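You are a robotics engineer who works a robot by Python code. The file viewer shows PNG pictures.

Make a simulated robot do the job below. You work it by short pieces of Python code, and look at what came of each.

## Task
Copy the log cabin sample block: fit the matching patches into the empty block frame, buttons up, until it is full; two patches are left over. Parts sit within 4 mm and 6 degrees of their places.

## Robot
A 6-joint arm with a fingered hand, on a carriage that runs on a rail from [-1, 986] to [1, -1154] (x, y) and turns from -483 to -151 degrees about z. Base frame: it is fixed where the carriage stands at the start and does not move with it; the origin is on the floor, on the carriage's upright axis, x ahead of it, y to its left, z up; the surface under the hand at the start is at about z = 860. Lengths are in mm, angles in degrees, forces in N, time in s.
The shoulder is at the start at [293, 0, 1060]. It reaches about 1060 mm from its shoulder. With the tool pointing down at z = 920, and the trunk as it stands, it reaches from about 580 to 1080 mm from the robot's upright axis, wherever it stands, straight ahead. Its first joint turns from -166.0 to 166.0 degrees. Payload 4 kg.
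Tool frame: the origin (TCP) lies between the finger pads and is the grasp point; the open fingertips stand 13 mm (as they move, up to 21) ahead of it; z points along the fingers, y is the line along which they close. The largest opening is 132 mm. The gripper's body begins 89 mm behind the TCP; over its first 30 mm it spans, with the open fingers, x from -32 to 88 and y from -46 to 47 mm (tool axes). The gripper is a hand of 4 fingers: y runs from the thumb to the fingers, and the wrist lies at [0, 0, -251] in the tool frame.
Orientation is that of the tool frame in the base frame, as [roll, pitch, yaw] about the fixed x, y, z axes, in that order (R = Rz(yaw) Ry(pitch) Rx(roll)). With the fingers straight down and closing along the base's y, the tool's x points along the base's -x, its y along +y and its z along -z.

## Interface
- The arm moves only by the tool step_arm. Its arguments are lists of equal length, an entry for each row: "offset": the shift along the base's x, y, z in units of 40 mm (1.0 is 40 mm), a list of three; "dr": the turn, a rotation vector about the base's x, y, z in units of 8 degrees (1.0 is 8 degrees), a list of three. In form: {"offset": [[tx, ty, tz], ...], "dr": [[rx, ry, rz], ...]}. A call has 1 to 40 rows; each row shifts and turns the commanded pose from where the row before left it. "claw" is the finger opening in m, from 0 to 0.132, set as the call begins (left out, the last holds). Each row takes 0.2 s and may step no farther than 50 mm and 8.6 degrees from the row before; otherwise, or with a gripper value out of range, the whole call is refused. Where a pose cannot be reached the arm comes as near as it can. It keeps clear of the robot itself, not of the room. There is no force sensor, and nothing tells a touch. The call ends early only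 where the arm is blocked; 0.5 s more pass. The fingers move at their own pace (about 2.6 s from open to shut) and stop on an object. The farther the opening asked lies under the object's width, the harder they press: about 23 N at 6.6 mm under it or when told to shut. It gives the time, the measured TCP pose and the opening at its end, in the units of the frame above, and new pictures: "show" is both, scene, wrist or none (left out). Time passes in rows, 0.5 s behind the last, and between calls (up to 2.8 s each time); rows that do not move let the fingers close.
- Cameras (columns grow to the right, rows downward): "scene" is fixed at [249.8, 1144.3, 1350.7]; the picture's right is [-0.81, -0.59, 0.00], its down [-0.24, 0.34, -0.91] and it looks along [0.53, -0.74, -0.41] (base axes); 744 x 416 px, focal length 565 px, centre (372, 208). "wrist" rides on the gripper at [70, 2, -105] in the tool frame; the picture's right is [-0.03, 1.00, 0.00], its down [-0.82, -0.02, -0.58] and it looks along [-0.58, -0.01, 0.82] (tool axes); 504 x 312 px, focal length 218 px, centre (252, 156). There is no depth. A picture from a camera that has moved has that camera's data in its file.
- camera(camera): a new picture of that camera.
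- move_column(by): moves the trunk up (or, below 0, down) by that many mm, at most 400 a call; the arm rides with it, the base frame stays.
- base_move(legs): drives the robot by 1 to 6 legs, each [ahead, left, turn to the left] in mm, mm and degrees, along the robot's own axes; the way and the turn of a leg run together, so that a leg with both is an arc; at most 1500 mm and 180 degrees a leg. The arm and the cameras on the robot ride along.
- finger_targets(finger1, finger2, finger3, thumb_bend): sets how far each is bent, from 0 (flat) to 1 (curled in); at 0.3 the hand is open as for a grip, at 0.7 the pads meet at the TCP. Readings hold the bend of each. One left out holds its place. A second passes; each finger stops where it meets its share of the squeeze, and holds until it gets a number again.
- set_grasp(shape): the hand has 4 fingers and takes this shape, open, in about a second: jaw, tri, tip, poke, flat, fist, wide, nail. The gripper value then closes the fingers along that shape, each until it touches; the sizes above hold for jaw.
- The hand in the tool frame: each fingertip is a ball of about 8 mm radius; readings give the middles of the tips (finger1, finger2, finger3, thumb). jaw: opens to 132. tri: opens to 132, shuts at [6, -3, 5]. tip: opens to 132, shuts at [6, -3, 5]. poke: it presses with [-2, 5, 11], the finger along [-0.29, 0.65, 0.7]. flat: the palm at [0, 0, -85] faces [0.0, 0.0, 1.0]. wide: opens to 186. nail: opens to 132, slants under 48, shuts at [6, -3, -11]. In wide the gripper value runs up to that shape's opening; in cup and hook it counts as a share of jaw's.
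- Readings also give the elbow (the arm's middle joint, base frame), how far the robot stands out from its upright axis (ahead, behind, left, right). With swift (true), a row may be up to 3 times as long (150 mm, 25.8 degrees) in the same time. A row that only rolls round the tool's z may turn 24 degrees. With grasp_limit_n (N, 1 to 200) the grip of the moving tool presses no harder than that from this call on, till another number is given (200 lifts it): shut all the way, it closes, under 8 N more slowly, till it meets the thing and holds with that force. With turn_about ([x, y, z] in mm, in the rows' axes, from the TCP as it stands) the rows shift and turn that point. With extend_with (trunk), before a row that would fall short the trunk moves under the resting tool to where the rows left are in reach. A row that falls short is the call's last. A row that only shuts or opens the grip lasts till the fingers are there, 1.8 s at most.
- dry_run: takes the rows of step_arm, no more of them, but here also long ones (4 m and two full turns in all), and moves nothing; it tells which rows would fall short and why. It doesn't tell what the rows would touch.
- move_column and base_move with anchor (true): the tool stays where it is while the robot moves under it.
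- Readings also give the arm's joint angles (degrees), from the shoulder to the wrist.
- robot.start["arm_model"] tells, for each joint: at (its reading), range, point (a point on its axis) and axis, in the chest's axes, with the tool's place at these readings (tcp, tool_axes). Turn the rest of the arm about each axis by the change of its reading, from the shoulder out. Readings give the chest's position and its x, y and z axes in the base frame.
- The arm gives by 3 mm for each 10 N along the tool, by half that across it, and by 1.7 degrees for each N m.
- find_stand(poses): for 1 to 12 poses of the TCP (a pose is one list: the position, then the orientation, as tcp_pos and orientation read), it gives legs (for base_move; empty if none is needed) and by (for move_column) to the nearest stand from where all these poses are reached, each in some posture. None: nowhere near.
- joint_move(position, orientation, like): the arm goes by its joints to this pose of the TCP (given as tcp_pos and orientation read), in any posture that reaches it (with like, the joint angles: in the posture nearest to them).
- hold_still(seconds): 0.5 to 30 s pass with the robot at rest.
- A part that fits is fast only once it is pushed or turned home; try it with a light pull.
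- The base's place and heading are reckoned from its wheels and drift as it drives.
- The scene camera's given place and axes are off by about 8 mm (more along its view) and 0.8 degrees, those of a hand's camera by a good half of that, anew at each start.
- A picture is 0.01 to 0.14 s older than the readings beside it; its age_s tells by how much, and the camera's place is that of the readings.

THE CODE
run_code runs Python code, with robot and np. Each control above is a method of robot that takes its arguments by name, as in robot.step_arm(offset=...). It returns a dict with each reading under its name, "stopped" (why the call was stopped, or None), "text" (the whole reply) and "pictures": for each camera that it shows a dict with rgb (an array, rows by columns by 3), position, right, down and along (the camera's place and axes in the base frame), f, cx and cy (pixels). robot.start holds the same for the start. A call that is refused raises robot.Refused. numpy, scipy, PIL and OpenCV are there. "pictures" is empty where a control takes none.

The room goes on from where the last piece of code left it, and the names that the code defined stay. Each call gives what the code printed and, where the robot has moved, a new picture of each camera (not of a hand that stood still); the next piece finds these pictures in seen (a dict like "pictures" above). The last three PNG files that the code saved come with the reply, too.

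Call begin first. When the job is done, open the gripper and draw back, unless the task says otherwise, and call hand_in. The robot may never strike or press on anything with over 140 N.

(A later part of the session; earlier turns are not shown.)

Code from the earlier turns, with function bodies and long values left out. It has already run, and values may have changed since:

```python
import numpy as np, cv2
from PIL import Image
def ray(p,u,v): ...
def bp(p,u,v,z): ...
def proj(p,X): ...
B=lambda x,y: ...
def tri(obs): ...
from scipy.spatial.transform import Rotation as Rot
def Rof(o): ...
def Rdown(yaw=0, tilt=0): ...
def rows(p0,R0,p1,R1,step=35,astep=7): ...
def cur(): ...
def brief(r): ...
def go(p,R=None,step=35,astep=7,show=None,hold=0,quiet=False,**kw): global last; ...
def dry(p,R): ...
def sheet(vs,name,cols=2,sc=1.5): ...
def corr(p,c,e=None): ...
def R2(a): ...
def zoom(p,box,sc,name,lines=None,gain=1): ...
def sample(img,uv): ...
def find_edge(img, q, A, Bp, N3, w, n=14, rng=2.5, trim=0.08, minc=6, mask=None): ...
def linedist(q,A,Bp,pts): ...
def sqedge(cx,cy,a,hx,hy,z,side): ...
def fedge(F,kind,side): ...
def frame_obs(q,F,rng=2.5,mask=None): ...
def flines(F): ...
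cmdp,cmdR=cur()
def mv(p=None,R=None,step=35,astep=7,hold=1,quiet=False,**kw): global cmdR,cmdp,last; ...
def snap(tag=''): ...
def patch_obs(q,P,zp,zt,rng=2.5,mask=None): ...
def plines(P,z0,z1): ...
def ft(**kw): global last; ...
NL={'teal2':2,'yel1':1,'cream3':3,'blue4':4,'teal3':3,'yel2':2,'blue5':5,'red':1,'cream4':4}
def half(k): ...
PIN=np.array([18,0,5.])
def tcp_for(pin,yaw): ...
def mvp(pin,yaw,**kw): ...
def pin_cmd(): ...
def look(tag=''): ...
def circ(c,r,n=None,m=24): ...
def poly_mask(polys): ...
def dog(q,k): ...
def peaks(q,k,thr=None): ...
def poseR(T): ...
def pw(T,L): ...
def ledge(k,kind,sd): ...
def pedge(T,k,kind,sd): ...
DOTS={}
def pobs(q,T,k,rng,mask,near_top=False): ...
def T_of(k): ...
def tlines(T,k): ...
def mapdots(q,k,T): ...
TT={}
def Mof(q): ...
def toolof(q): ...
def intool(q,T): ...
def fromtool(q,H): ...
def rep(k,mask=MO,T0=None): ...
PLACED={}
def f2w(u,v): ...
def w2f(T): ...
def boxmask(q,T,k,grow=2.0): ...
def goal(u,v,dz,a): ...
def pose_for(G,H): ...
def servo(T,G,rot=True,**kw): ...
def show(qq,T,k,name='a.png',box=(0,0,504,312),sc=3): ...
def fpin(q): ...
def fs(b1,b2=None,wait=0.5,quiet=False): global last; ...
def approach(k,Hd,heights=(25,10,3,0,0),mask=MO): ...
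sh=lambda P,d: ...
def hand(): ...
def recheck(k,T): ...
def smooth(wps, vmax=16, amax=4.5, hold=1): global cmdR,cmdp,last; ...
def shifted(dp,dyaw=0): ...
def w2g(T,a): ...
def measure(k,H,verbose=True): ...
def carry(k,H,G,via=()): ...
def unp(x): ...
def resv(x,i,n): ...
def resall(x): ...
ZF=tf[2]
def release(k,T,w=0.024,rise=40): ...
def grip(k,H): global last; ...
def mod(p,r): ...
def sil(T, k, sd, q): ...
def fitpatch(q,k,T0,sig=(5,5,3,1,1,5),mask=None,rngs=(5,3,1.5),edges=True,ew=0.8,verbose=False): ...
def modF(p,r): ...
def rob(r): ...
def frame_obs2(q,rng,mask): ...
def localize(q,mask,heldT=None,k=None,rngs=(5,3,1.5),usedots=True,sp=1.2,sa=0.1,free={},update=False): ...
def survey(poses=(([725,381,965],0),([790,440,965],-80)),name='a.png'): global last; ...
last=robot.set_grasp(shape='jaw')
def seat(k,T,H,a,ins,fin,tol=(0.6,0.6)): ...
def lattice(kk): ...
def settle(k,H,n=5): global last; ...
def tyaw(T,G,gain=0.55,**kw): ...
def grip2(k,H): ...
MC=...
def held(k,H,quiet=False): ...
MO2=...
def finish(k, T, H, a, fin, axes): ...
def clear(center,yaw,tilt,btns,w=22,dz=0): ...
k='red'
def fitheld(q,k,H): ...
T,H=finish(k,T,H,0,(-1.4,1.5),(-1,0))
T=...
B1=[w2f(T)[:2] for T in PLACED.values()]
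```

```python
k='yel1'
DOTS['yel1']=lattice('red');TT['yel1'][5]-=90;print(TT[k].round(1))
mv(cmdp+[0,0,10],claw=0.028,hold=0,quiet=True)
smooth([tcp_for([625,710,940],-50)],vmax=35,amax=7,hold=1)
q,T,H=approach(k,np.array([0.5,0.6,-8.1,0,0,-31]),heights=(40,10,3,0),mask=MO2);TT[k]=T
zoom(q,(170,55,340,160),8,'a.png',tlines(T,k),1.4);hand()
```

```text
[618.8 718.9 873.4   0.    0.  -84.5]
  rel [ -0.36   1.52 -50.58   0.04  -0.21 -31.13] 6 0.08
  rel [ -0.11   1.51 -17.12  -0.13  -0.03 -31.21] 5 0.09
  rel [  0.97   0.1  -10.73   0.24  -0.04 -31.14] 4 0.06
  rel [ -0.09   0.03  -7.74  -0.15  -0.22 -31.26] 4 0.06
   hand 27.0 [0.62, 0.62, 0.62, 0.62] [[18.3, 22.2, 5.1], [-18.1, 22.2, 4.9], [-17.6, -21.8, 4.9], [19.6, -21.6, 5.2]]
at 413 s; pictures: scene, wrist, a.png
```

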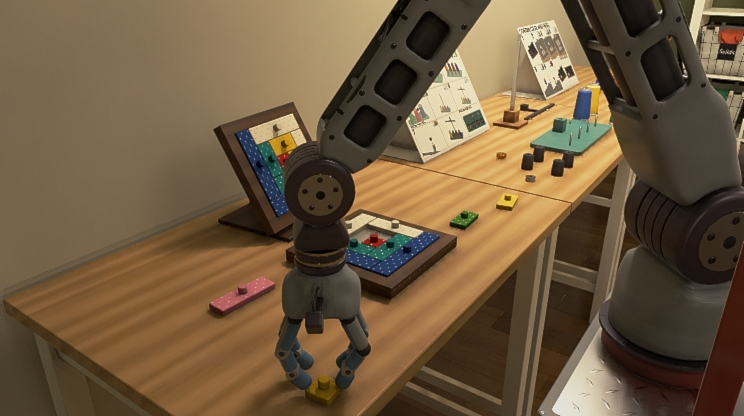

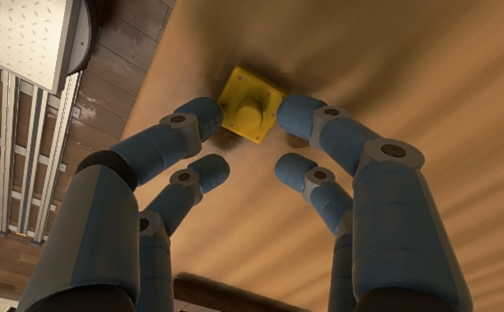

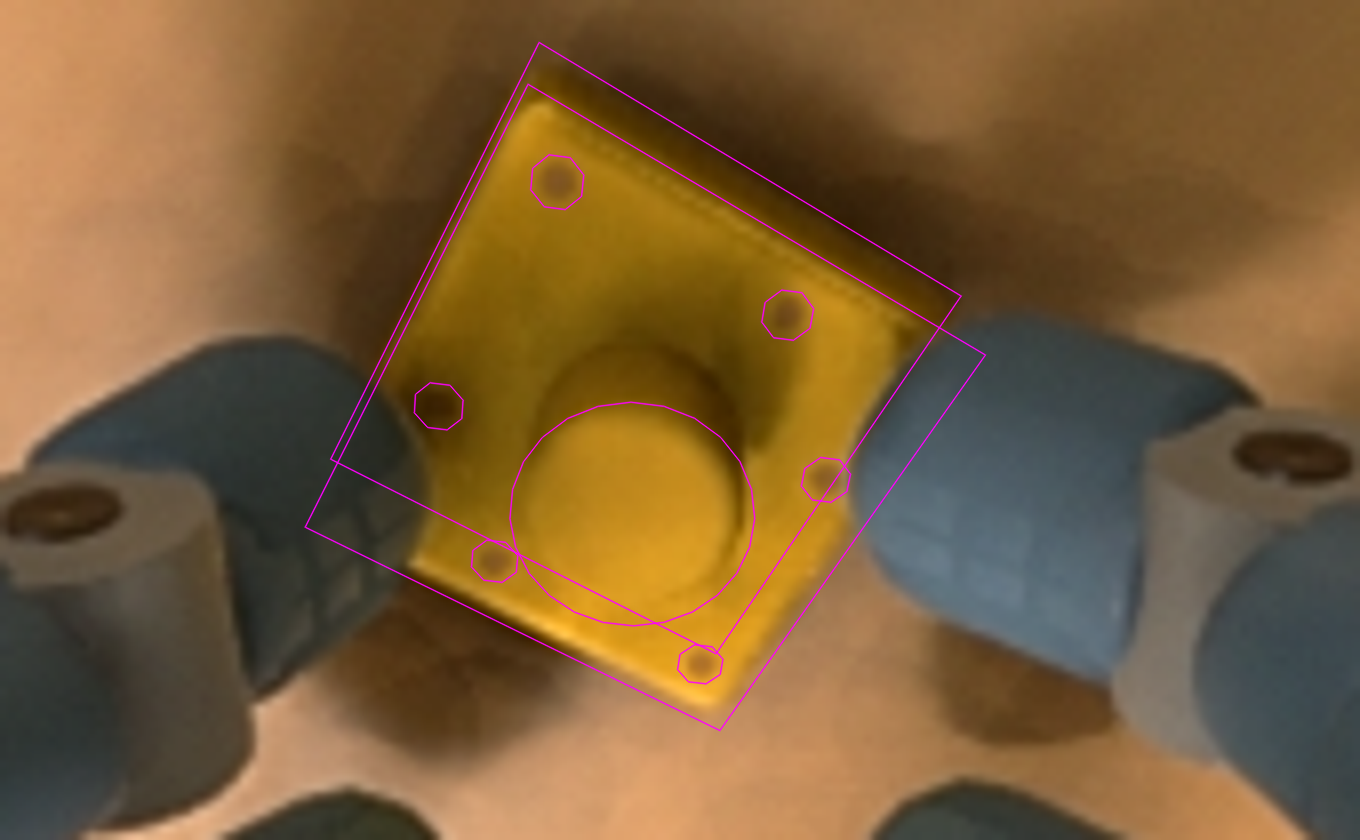

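```python
mv(cmdp+[0,0,0.4],step=1,hold=2,quiet=True)
q=look(k);T,inf=fitpatch(q,k,fromtool(q,H),mask=MO2,sig=(3,3,3,.6,.6,3),rngs=(3,1.5));H=intool(q,T);print(H.round(2),inf)
q,T,H,ok=grip2(k,H);print(ok)
zoom(q,(170,55,340,160),8,'a.png',tlines(T,k),1.4);
```

```text
[ -0.02   0.2   -7.87  -0.12  -0.31 -31.27] {'nd': 4, 'rd': 0.07, 'e': [(0, 5, 0.35), (1, 4, -0.58)]}
  held [  0.53   0.35  -7.75   0.44  -0.89 -30.52] 2 0.01 [0.67, 0.7, 0.71, 0.66] 12.2
  held [  0.46   0.26  -7.75   0.55  -0.98 -31.59] 2 0.0 [0.67, 0.7, 0.71, 0.66] 10.4
{'nd': 2, 'rd': 0.0, 'e': []} [  0.46142716   0.25808937  -7.74952458   0.54980065  -0.98182229 -31.58561701]
   hand 10.4 [0.67, 0.7, 0.71, 0.66] [[17.8, 12.2, 4.9], [-17.9, 8.7, 2.3], [-18.3, -6.7, 2.4], [19.2, -13.3, 5.4]]
Traceback (most recent call last):
  File "code77", line 4, in <module>
    q,T,H,ok=grip2(k,H);print(ok)
             ~~~~~^^^^^
  File "code62", line 4, in grip2
    mv(cmdp+[0,0,6],step=3,hold=12,quiet=True);q,T,H=held(k,H)
                                                     ~~~~^^^^^
  File "code63", line 13, in held
    if last['width']<5 or (inf['rd'] or 9)>0.6 or abs(H2[2]-H[2])>2: print(inf,H2);hand();raise RuntimeError('lost the patch?')
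                                                                                          ^^^^^^^^^^^^^^^^^^^^^^^^^^^^^^^^^^^^^
RuntimeError: lost the patch?
at 419 s; pictures: scene, wrist
```

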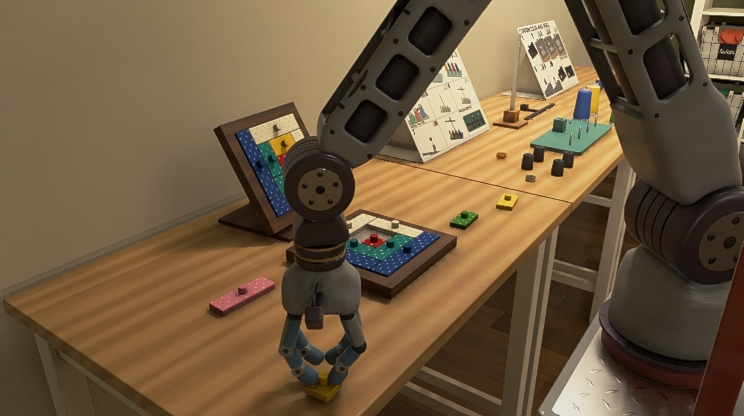

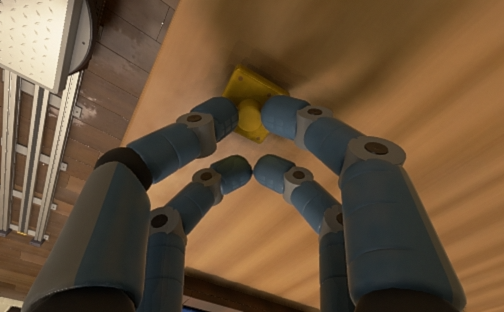

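```python
def held(k,H,quiet=False):
    q=look(k);T,inf=fitheld(q,k,H);H2=intool(q,T)
    if not quiet: print('  held',H2.round(2),inf,last['bend'],last['width'])
    if last['width']<5 or inf['rd'] is None or inf['rd']>0.6 or abs(H2[2]-H[2])>2: print(inf,H2);hand();raise RuntimeError('lost the patch?')
    return q,T,H2
H=np.array([0.46,0.26,-7.75,0.55,-0.98,-31.59])
q,T,H,ok=settle(k,H);last=robot.hold_still(seconds=1.5);q,T,H=held(k,H);hand()
T2,inf=fitpatch(q,k,T,mask=MC,sig=(2,2,0.6,1.5,1.5,3),rngs=(2,1.5),edges=True,ew=0.5);print(intool(q,T2).round(2),inf)
Image.fromarray(np.hstack([zoom(q,(210,55,300,155),8,None,None,1.8),zoom(q,(210,55,300,155),8,None,[sil(T,k,sd,q)[:2] for sd in range(4)]+tlines(T,k)[8:],1.8)])).save('a.png')
```

```text
held [  0.37   0.92  -7.92  -0.73   0.3  -31.71] {'nd': 2, 'rd': 0.01, 'e': []} [0.67, 0.68, 0.69, 0.66] 11.8
  held [  0.27   0.62  -8.01  -1.31   0.87 -32.26] {'nd': 2, 'rd': 0.01, 'e': []} [0.66, 0.67, 0.68, 0.67] 10.9
  held [  0.32   0.83  -7.96  -0.96   0.51 -32.34] {'nd': 2, 'rd': 0.0, 'e': []} [0.66, 0.67, 0.68, 0.67] 11.0
  held [  0.32   0.87  -7.96  -0.94   0.5  -32.42] {'nd': 2, 'rd': 0.0, 'e': []} [0.66, 0.67, 0.68, 0.67] 11.0
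  held [  0.31   0.82  -7.95  -0.93   0.48 -32.39] {'nd': 2, 'rd': 0.0, 'e': []} [0.66, 0.67, 0.68, 0.67] 11.0
   hand 11.0 [0.66, 0.67, 0.68, 0.67] [[18.3, 13.6, 5.2], [-17.8, 14.2, 5.2], [-19.2, -12.2, 5.9], [19.2, -13.9, 6.2]]
[  0.32   0.82  -7.96  -1.52  -0.14 -32.38] {'nd': 2, 'rd': 0.01, 'e': [(0, 4, 0.08), (1, 3, -0.27)]}
at 427 s; pictures: scene, wrist, a.png
```

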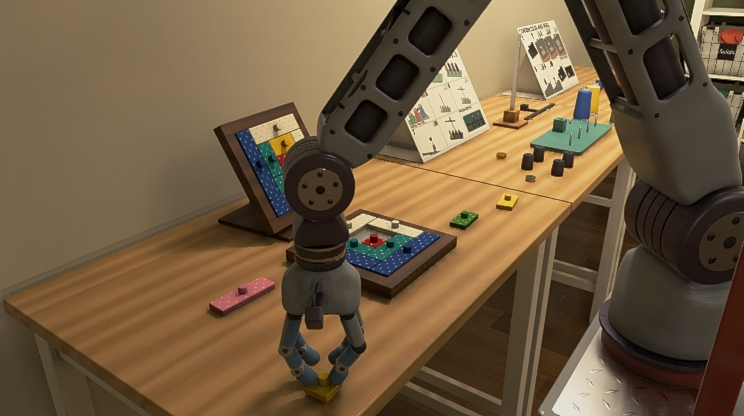

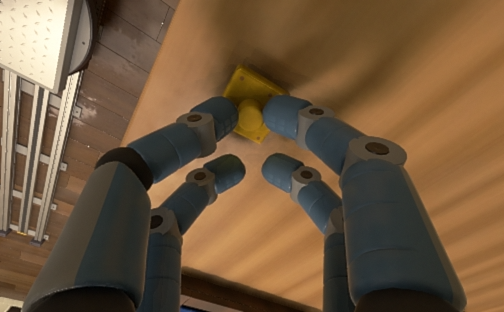

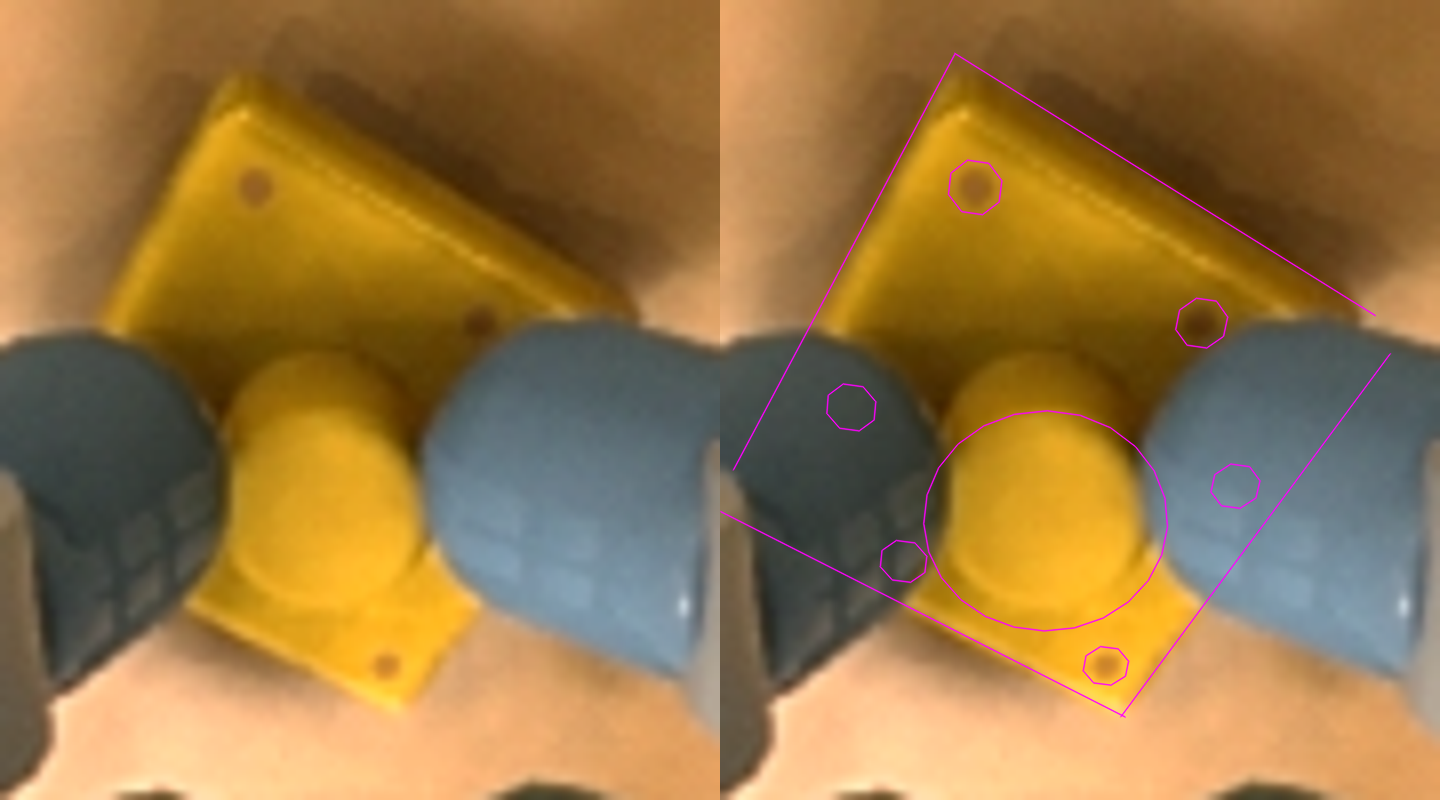

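```python
H=np.array([0.55,0.85,-8.6,-0.3,0,-32.2]);q,T,H=held(k,H)
carry(k,H,goal(2,-35.7,30,0));qq,T,H=measure(k,H)
tyaw(T,goal(2,-35.7,16,0),step=5);qq,T,H=measure(k,H);show(qq,T,k);
```

```text
held [  0.57   0.81  -8.6   -0.31   0.01 -32.28] {'nd': 2, 'rd': 0.0, 'e': []} [0.66, 0.67, 0.68, 0.67] 11.0
  in frame [  2.53 -36.89  30.49  -0.37   0.36  -0.83] H [  0.58   0.84  -8.64  -0.51   0.21 -32.83] [0.66, 0.67, 0.68, 0.67] 11.1 t 435.8
     e [-0.08 -0.94  0.8  -0.14 -0.05  0.01] [('ot0', 20, 0.06), ('ot1', 13, 0.12), ('ot3', 22, -0.23), ('blue5', 21, 0.12, [-72.51, -0.24, -0.06]), ('blue4', 7, 0.05, [18.21, 72.59, -90.01]), ('cream3', 15, 0.11, [-0.83, -72.41, -90.06]), ('teal3', 21, 0.11, [-37.08, 0.38, -0.06]), ('red', 1, 0.12, [-1.31, 0.8, -0.23])]
  in frame [  2.33 -37.08  16.34  -0.41   0.37   0.26] H [  0.58   0.88  -8.64  -0.53   0.23 -32.75] [0.66, 0.67, 0.68, 0.67] 11.1 t 436.9
     e [ 1.17  0.16  0.47 -0.05 -0.01  0.01] [('ot0', 21, 0.1), ('ot1', 11, 0.12), ('ot3', 22, -0.18), ('blue5', 21, 0.18, [-72.57, -0.25, -0.05]), ('blue4', 7, 0.07, [18.13, 72.58, -90.01]), ('cream4', 4, 0.08, [72.51, -18.43, 0.12]), ('cream3', 14, 0.1, [-0.89, -72.42, -90.07]), ('teal3', 21, 0.08, [-37.16, 0.39, -0.04]), ('red', 1, 0.21, [-1.1, 0.85, -0.23])]
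at 437 s; pictures: scene, wrist, a.png
```

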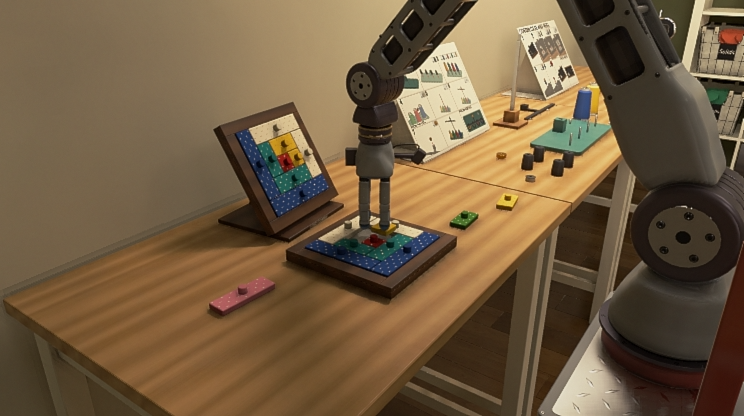

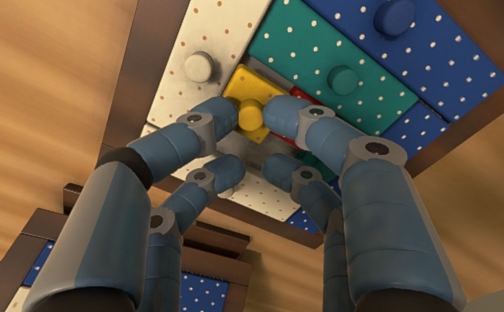

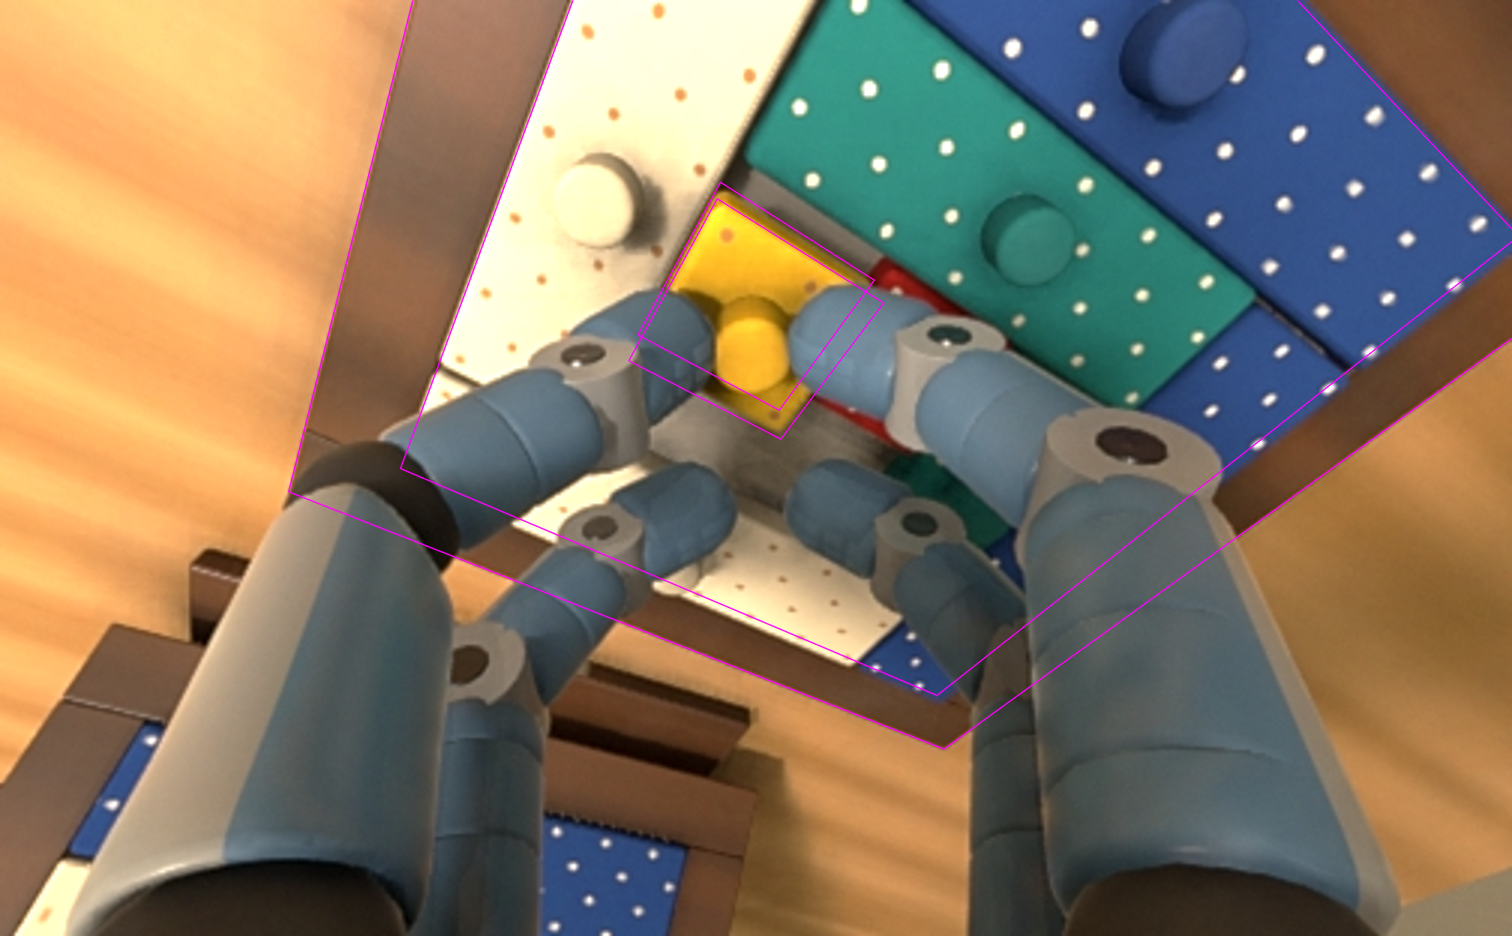

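```python
qq,T,H=seat(k,T,H,0,(2,-35.75),(-1.2,-35.9),tol=(1.2,0.5))
```

```text
in frame [  2.18 -35.36  13.52  -0.49   0.49   0.15] H [  0.59   0.86  -8.65  -0.61   0.31 -32.83] [0.66, 0.67, 0.68, 0.67] 11.1 t 437.8
  in frame [  2.07 -35.2   12.05  -0.42   0.43  -0.29] H [  0.57   0.88  -8.64  -0.56   0.25 -32.76] [0.66, 0.67, 0.68, 0.67] 11.1 t 438.7
  in frame [  2.07 -35.23   9.24  -0.44   0.45  -0.25] H [  0.58   0.88  -8.64  -0.55   0.25 -32.76] [0.66, 0.67, 0.68, 0.67] 11.1 t 439.6
  in frame [  2.38 -35.39   5.06  -0.43   0.44   0.23] H [  0.57   0.9   -8.64  -0.56   0.26 -32.76] [0.66, 0.67, 0.68, 0.67] 11.1 t 440.7
  in frame [  1.85 -35.87   1.12  -0.66   0.65   0.11] H [  0.6    0.87  -8.67  -0.76   0.46 -32.88] [0.66, 0.67, 0.68, 0.67] 11.1 t 441.6
  in frame [ -0.95 -36.53   1.09  -0.62   0.61   0.1 ] H [  0.59   0.86  -8.67  -0.73   0.42 -32.91] [0.66, 0.67, 0.68, 0.67] 11.1 t 442.7
     e [ 0.3   0.66  0.87 -0.13 -0.03 -0.01] [('ot0', 23, 0.02), ('ot1', 9, 0.18), ('ot3', 22, -0.22), ('blue5', 17, 0.12, [-72.57, -0.26, -0.02]), ('blue4', 8, 0.04, [18.11, 72.55, -90.02]), ('cream4', 8, 0.08, [72.52, -18.45, 0.12]), ('cream3', 13, 0.08, [-0.88, -72.44, -90.1]), ('teal3', 18, 0.11, [-37.18, 0.37, -0.05]), ('red', 1, 0.33, [-1.02, 0.83, -0.22])]
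at 443 s; pictures: scene, wrist, a.png
```

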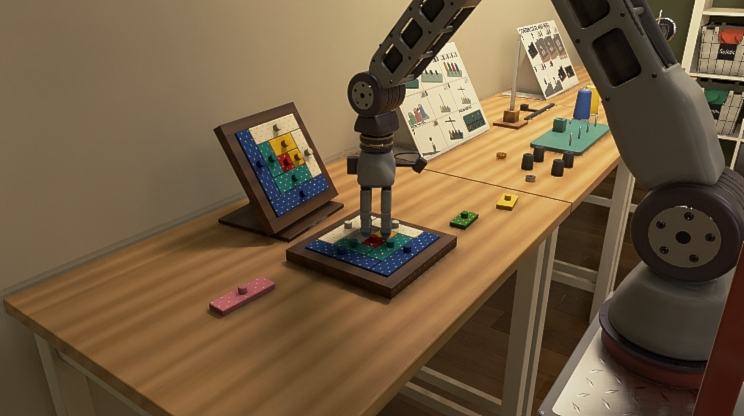

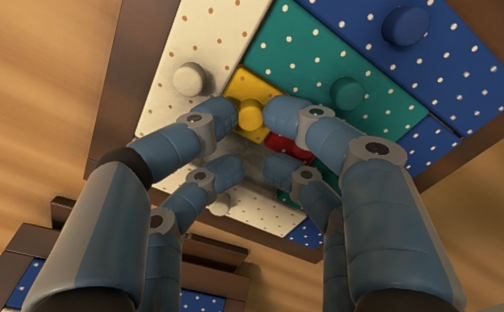

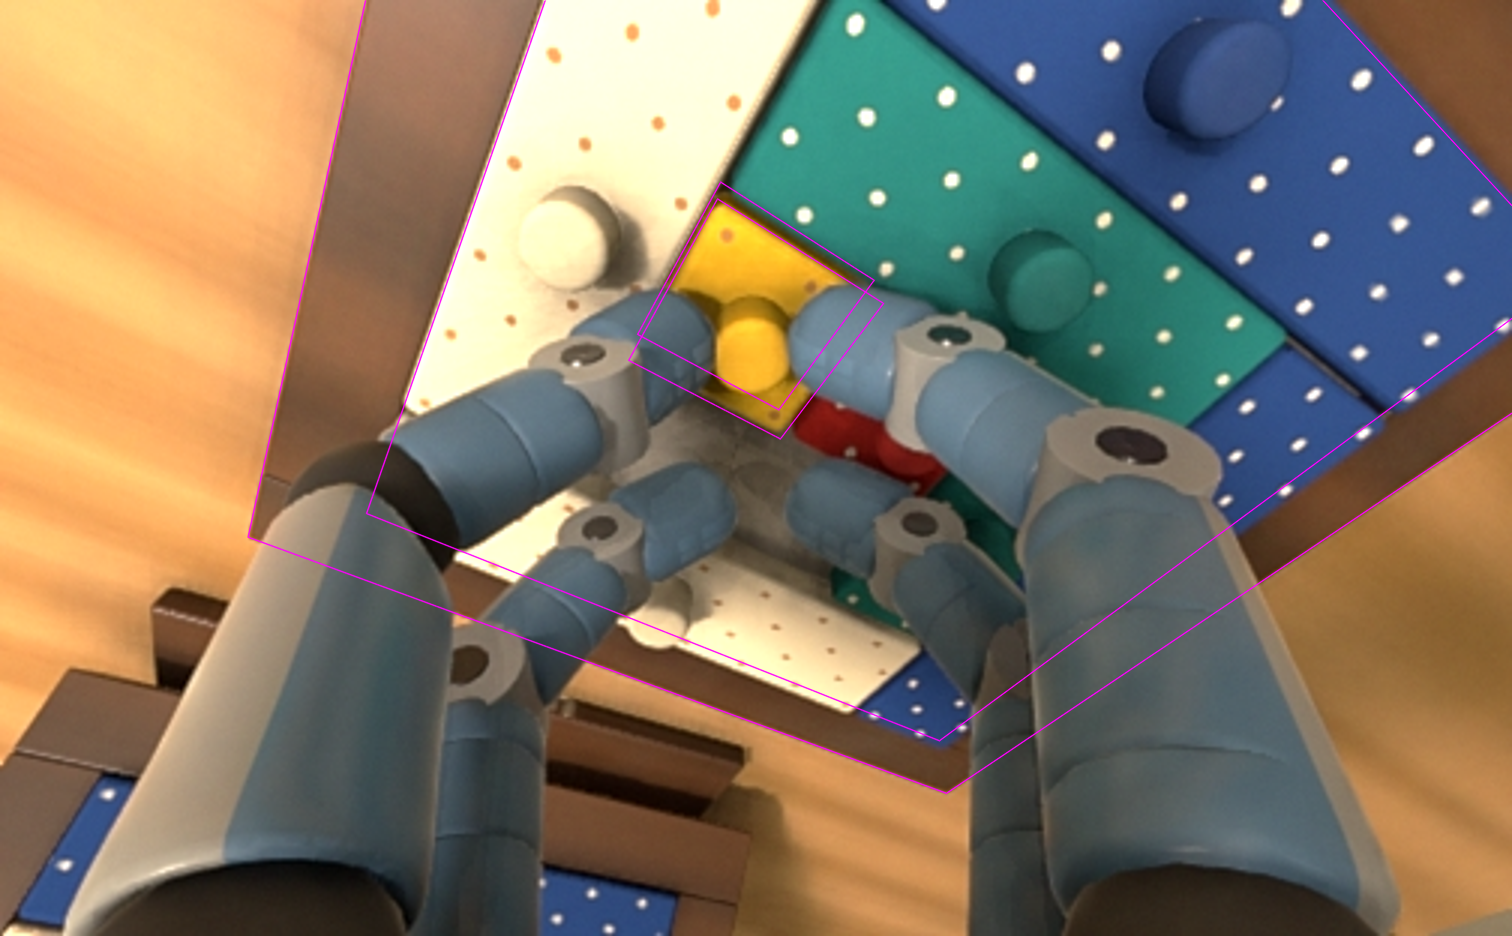

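```python
mv(cmdp+[-0.5,0.1,-0.9],step=1,hold=2,quiet=True);qq,T,H=measure(k,H,False)
qq,T=release(k,T,w=0.021);show(qq,T,k);
```

```text
in frame [ -0.72 -36.45   0.27  -0.54   0.54   0.13] H [  0.77   0.84  -8.65  -0.62   0.32 -32.87] [0.66, 0.67, 0.68, 0.67] 11.1 t 443.6
   hand 19.7 [0.64, 0.64, 0.64, 0.64] [[18.0, 17.5, 6.3], [-17.8, 19.5, 4.7], [-17.9, -17.9, 4.7], [19.4, -19.1, 6.5]]
[ 0.71 -0.69 -0.07 -0.17 -0.01  0.01] [('ot0', 21, -0.07), ('ot1', 14, 0.1), ('ot2', 5, -0.13), ('ot3', 20, -0.31), ('blue5', 21, 0.11, [-72.58, -0.23, -0.02]), ('blue4', 9, 0.11, [18.13, 72.6, -90.04]), ('cream4', 8, 0.14, [72.52, -18.44, 0.11]), ('cream3', 12, 0.08, [-0.85, -72.4, -90.05]), ('teal3', 19, 0.07, [-37.14, 0.38, -0.04]), ('red', 1, 0.11, [-1.3, 0.81, -0.23])]
placed yel1 [ -0.6  -36.34  -0.03  -0.89   0.52   0.08] {'nd': 5, 'rd': 0.1, 'e': []}
at 448 s; pictures: scene, wrist, a.png
```

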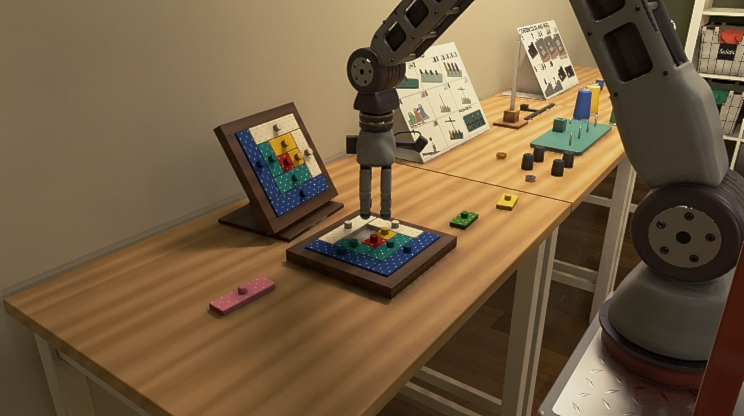

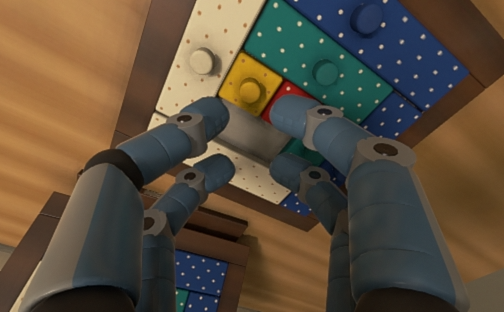

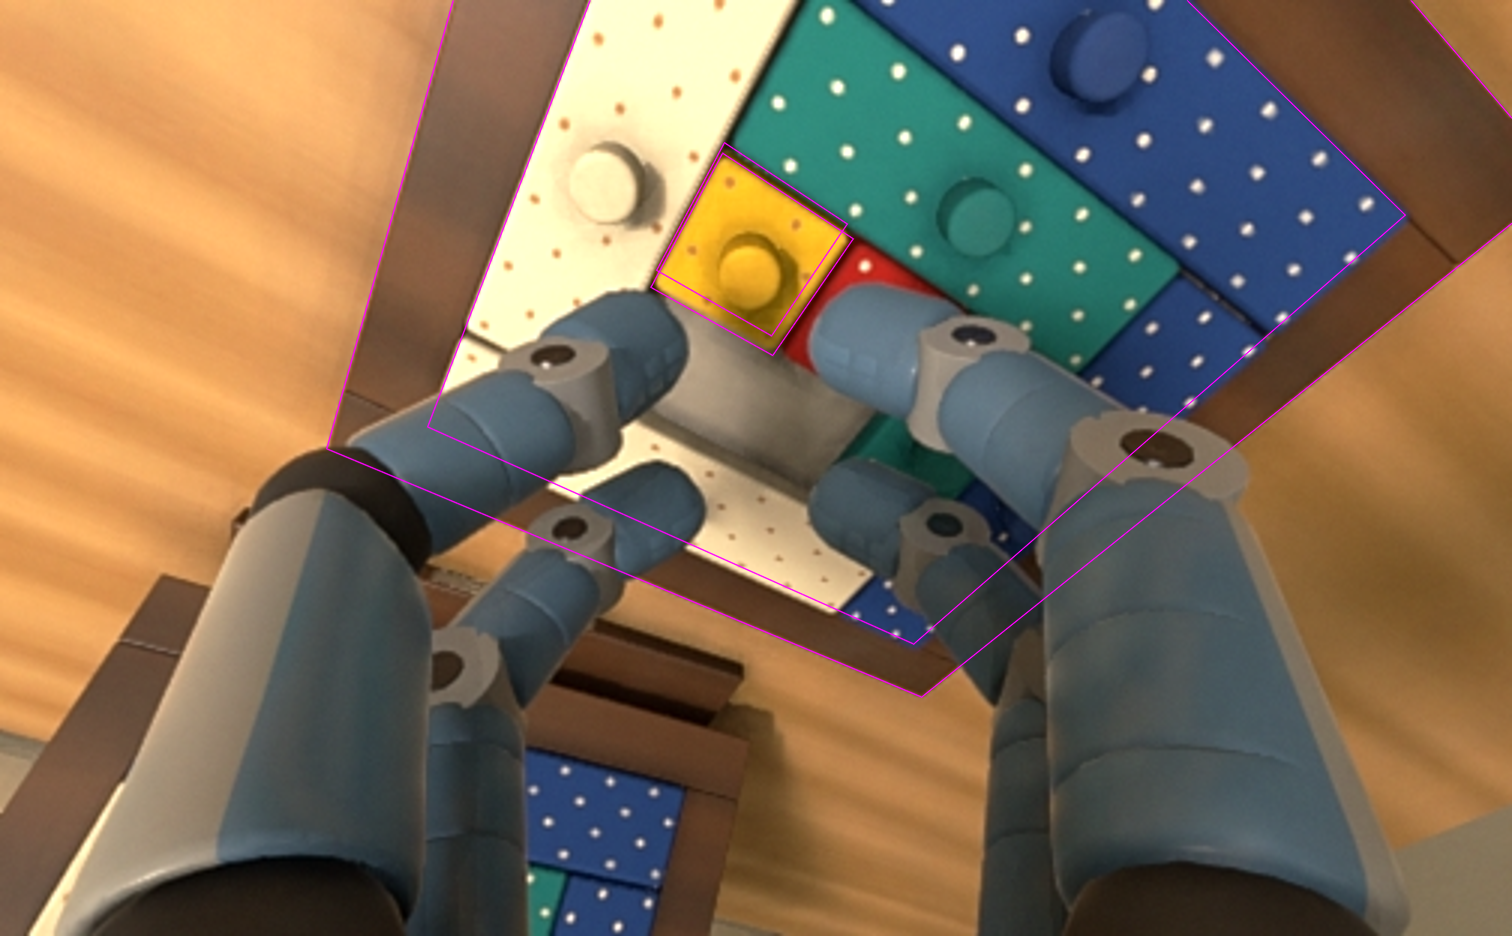

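```python
PLACED[k][2:5]=[ZF,0,0]
B2=[w2f(T)[:2] for T in PLACED.values()];print([round(clear(np.array([36,-17.6]),0,t,B2),1) for t in(-22,-25,-28)])
k='yel2';DOTS[k]=lattice(k)
Ry25=Rot.from_euler('y',25,degrees=True)
Ht=lambda h:np.r_[np.array([0.6,0.6,0.1])+Ry25.apply([0,0,-8.3-h]),0,25,0]
p1,R1=pose_for(TT[k],Ht(45));print(dry(p1,R1));print(dry(*pose_for(TT[k],Ht(0))));print(dry(*pose_for(goal(36,-17.6,0,0),Ht(0))))
mv(cmdp+[0,0,20],claw=0.028,hold=0,quiet=True)
smooth([pose_for(TT[k],Ht(65)),(p1,R1)],vmax=30,amax=6,hold=3)
q=look(k);T,inf=fitpatch(q,k,fromtool(q,Ht(45)),mask=MO2,sig=(4,4,3,.6,.6,3));H=intool(q,T);print(T.round(2),(H-Ht(45)).round(2),inf)
zoom(q,(150,20,360,150),7,'a.png',tlines(T,k),1.2);
```

```text
[np.float64(1.7), np.float64(3.4), np.float64(5.1)]
would fall short: row 9, 10, 11 (row 9: joint 6 at its end (1 is at the shoulder); short by 11.0 mm and 1.0 degrees; another posture of the arm reaches the last pose; with extend_with the robot looks for a place from which the rows are in reach)
fingertips at the last pose, as now bent (base frame): [[674.0, 30.0, 925.0], [706.0, 37.0, 941.0], [713.0, 1.0, 941.0], [681.0, -6.0, 925.0]]
would fall short: row 9, 10, 11 (row 9: joint 6 at its end (1 is at the shoulder); short by 34.0 mm and 3.0 degrees; another posture of the arm reaches the last pose; with extend_with the robot looks for a place from which the rows are in reach)
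fingertips at the last pose, as now bent (base frame): [[674.0, 30.0, 880.0], [706.0, 37.0, 896.0], [713.0, 1.0, 896.0], [681.0, -6.0, 880.0]]
every row is in reach
fingertips at the last pose, as now bent (base frame): [[820.0, 381.0, 896.0], [852.0, 382.0, 912.0], [853.0, 345.0, 912.0], [819.0, 344.0, 895.0]]
t: 451.6
tcp_pos: [708.7, 66.1, 961.7]
orientation: [-179.6, 20.5, -166.0]
width: 25.6
shape: jaw
bend: [0.61, 0.61, 0.61, 0.62]
fingertips: [[18.3, 22.0, 6.0], [-17.2, 21.9, 6.3], [-18.5, -22.8, 5.5], [18.7, -21.9, 6.1]]
joint angles: [44.8, 19.6, 0.0, 117.6, 30.6, 35.6, -172.8]
elbow: [422.7, 246.9, 1450.0]
out of reach, approached as far as the arm can: row 13 (row 13: joint 6 at its end (1 is at the shoulder); short by 20.0 mm and 2.0 degrees)
joints allow a turn about the tool's z of: [340.0, 0.0]
trunk travel left (down, up): [-375.0, 253.0]
robot x, y, heading: [-1.6, 371.5, 0.2]
stands out: [744.0, 300.0, 842.0, 1758.0]
chest position: [292.4, 374.0, 1058.7]
chest axes: [[1.0, 0.0014, 0.0], [-0.0014, 1.0, 0.0], [0.0, 0.0, 1.0]]
Traceback (most recent call last):
  File "code82", line 9, in <module>
    smooth([pose_for(TT[k],Ht(65)),(p1,R1)],vmax=30,amax=6,hold=3)
    ~~~~~~^^^^^^^^^^^^^^^^^^^^^^^^^^^^^^^^^^^^^^^^^^^^^^^^^^^^^^^^
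  File "code34", line 20, in smooth
    if np.linalg.norm(ep)>8: print(last['text']);raise RuntimeError('far from the command')
                                                 ^^^^^^^^^^^^^^^^^^^^^^^^^^^^^^^^^^^^^^^^^^
RuntimeError: far from the command
at 452 s; pictures: scene, wrist
```

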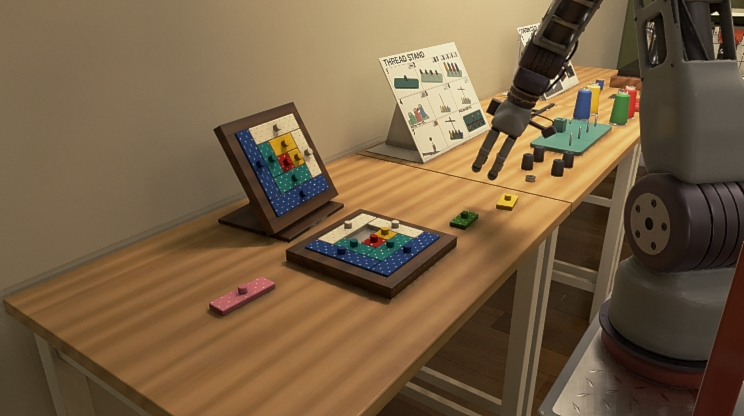

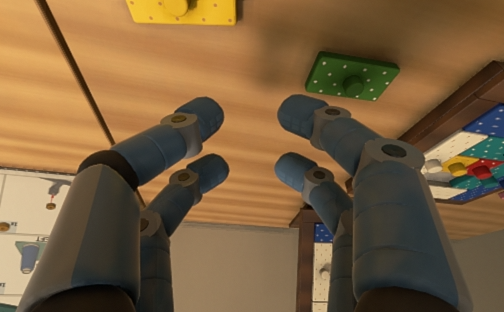

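```python
cmdp,cmdR=cur()
def Ht(h,dl=0):
    Rr=Ry25*Rot.from_euler('z',dl,degrees=True)
    return np.r_[np.array([0.6,0.6,0.1])+Ry25.apply([0,0,-8.3-h]),Rr.as_euler('xyz',degrees=True)]
def dry2(wps):
    p0,R0=cur();o=[];d=[]
    for p,R in wps:
        a,b=rows(p0,R0,p,R,step=100,astep=20);o+=a;d+=b;p0,R0=p,R
    return robot.dry_run(offset=o,dr=d)['text'].split('\n')[0]
for dl in(15,20,25,30):
    print(dl,round(clear(np.array([36,-17.6]),-dl,-25,B2),1),dry2([pose_for(TT[k],Ht(65,dl)),pose_for(TT[k],Ht(0,dl))]))
Tf=TT[k]-[0,0,0,0,0,180]
print('flip',dry2([tcp_for([680,40,960],-80),pose_for(Tf,Ht(65)),pose_for(Tf,Ht(0))]))
```

```text
15 3.4 would fall short: row 2 (row 2: joint 6 at its end (1 is at the shoulder); short by 35.0 mm and 1.0 degrees; another posture of the arm reaches the last pose; with extend_with the robot looks for a place from which the rows are in reach)
20 3.4 would fall short: row 3 (row 3: joint 6 at its end (1 is at the shoulder); short by 13.0 mm and 1.0 degrees; another posture of the arm reaches the last pose; with extend_with the robot looks for a place from which the rows are in reach)
25 3.4 every row is in reach
30 3.4 every row is in reach
flip every row is in reach
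at 452 s; pictures: scene, wrist
```

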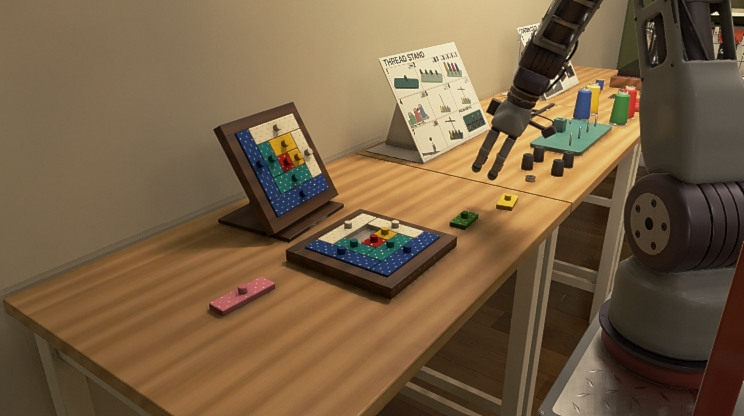

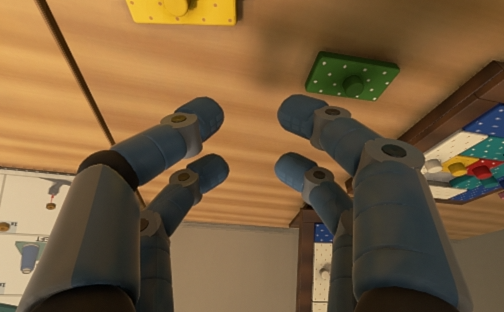

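```python
DL=28
print(dry2([pose_for(TT[k],Ht(65,DL)),pose_for(TT[k],Ht(0,DL)),pose_for(TT[k],Ht(46,DL)),pose_for(goal(36,-17.6,30,0),Ht(0,DL)),pose_for(goal(36,-17.6,0,0),Ht(0,DL))]))
R_=pose_for(TT[k],Ht(65,DL))[1]
smooth([(pin_cmd()-R_.apply(PIN),R_),pose_for(TT[k],Ht(65,DL)),pose_for(TT[k],Ht(40,DL))],vmax=25,amax=6,hold=3)
def stepto(k,Hp,Hn,rot=False,gain=1.0):
    q=look(k);T,inf=fitpatch(q,k,fromtool(q,Hp),mask=MO2,sig=(4,4,3,.6,.6,3),edges=False);H=intool(q,T)
    p0,R0=toolof(q);print('  pinch above patch',(p0+R0.apply(PIN)-T[:3]).round(2),'H-Hp',(H-Hp).round(2),inf['nd'],inf['rd'],last['joint angles'][-1])
    if Hn is not None:
        p1,R1=pose_for(T,Hn);dR=R1*R0.inv()
        if not rot: dR=Rot.identity();p1=T[:3]-(R0*Rdown(0).inv()).apply(Hn[:3])-R0.apply(PIN)
        mv(cmdp+(p1-p0)*[gain,gain,1],dR*cmdR,step=8,hold=2,quiet=True)
    return q,T,H
stepto(k,Ht(40,DL),Ht(12,DL),True);stepto(k,Ht(12,DL),Ht(4,DL),gain=0.6);q,T,H=stepto(k,Ht(4,DL),None)
zoom(q,(150,50,360,170),7,'a.png',tlines(T,k),1.2);
```

```text
every row is in reach
  pinch above patch [ 1.43 -0.68 46.96] H-Hp [-1.48 -0.17  1.79  0.08 -0.2  -0.26] 13 0.07 -159.2
  pinch above patch [-0.65  0.46 20.86] H-Hp [-0.15 -0.75 -0.92  0.4  -0.24 -0.23] 10 0.16 -168.6
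  pinch above patch [-1.16  0.33 12.25] H-Hp [ 0.52 -0.53 -0.57  0.55 -0.57  0.22] 6 0.15 -172.2
at 457 s; pictures: scene, wrist, a.png
```

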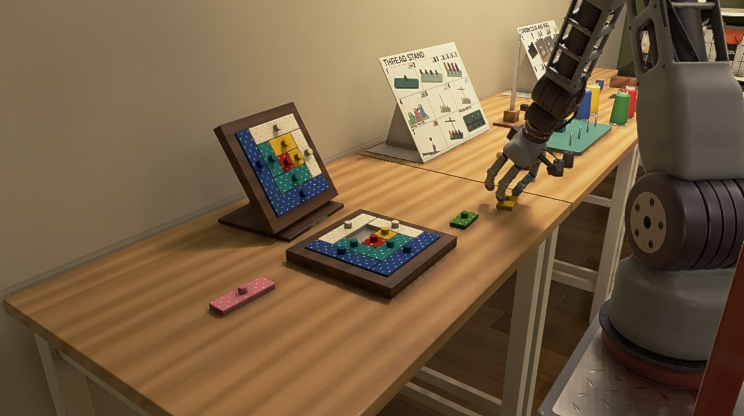

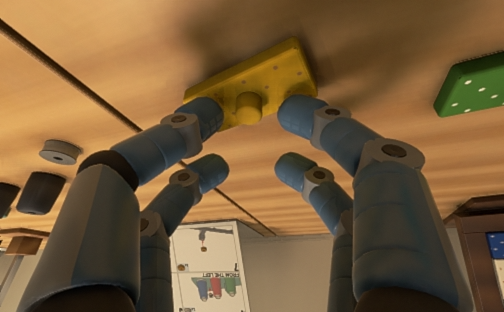

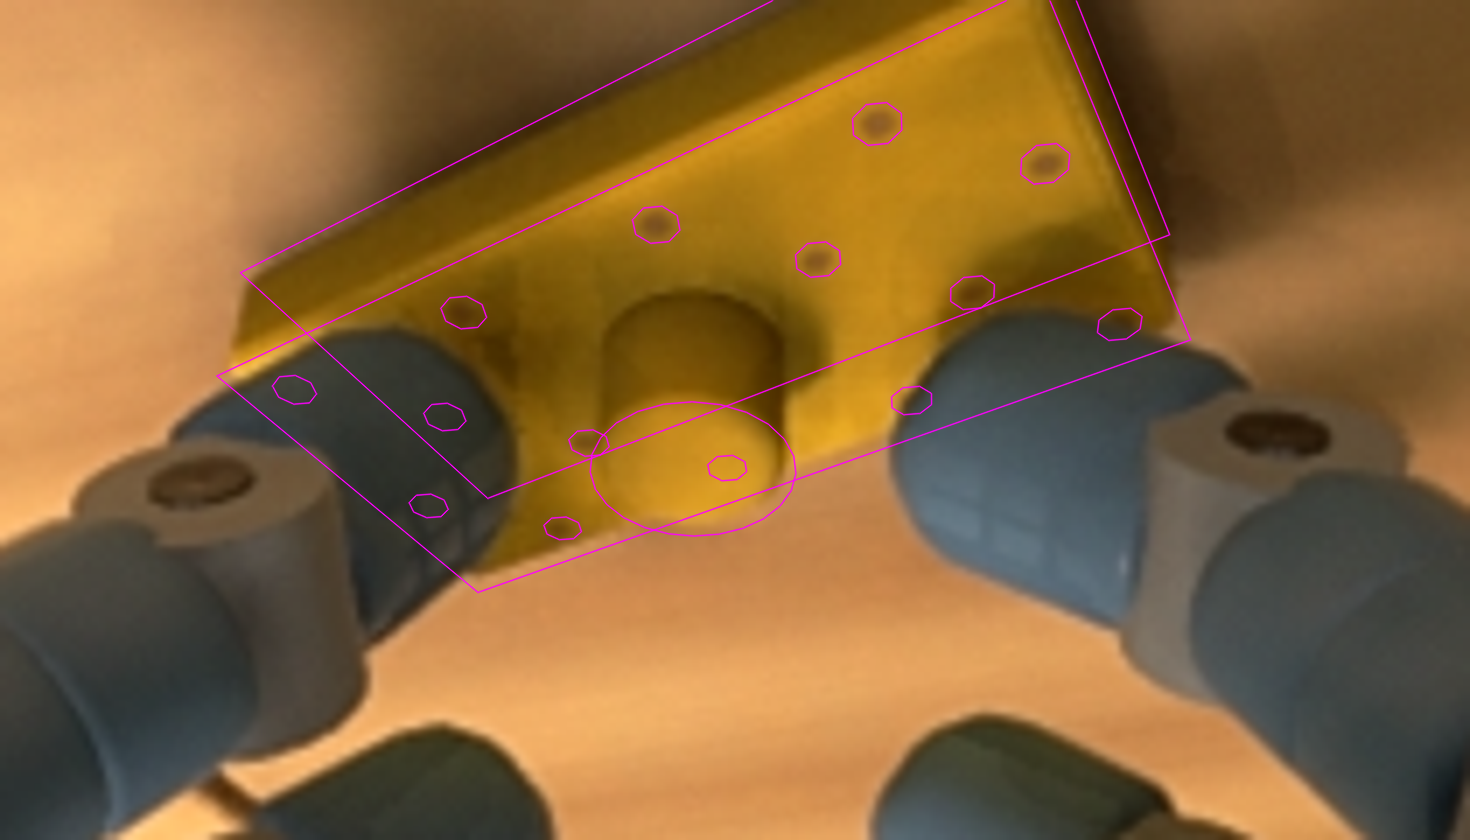

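```python
DL=32;print(round(clear(np.array([36,-17.6]),-DL,-25,B2),1))
stepto(k,Ht(4,28),Ht(4,DL),True,gain=0.6)
stepto(k,Ht(4,DL),Ht(2,DL),gain=0.5);stepto(k,Ht(2,DL),Ht(1,DL),gain=0.5);stepto(k,Ht(1,DL),Ht(0,DL),gain=0.5);q,T,H=stepto(k,Ht(0,DL),None);hand()
zoom(q,(150,35,360,160),7,'a.png',tlines(T,k),1.2);
```

```text
3.4
  pinch above patch [-1.17  0.35 12.27] H-Hp [ 0.53 -0.54 -0.59  0.41 -0.5   0.12] 6 0.13 -172.2
  pinch above patch [-0.7  -0.15 11.85] H-Hp [ 0.09 -0.36  0.07  0.06 -0.36 -0.06] 8 0.18 -169.3
  pinch above patch [-0.83 -0.07  9.85] H-Hp [ 0.26 -0.35 -0.01 -0.68 -0.14 -0.33] 6 0.15 -170.2
  pinch above patch [-1.71 -0.47  9.3 ] H-Hp [ 0.67  0.32 -0.71 -0.28 -0.18 -0.21] 6 0.24 -170.6
  pinch above patch [-1.71 -0.13  9.07] H-Hp [ 0.46  0.02 -1.46 -0.23 -0.19 -0.21] 6 0.18 -170.5
   hand 28.2 [0.62, 0.61, 0.61, 0.61] [[18.1, 21.5, 4.6], [-17.2, 21.9, 6.3], [-18.5, -22.8, 5.5], [17.6, -22.3, 4.9]]
at 460 s; pictures: scene, wrist, a.png
```

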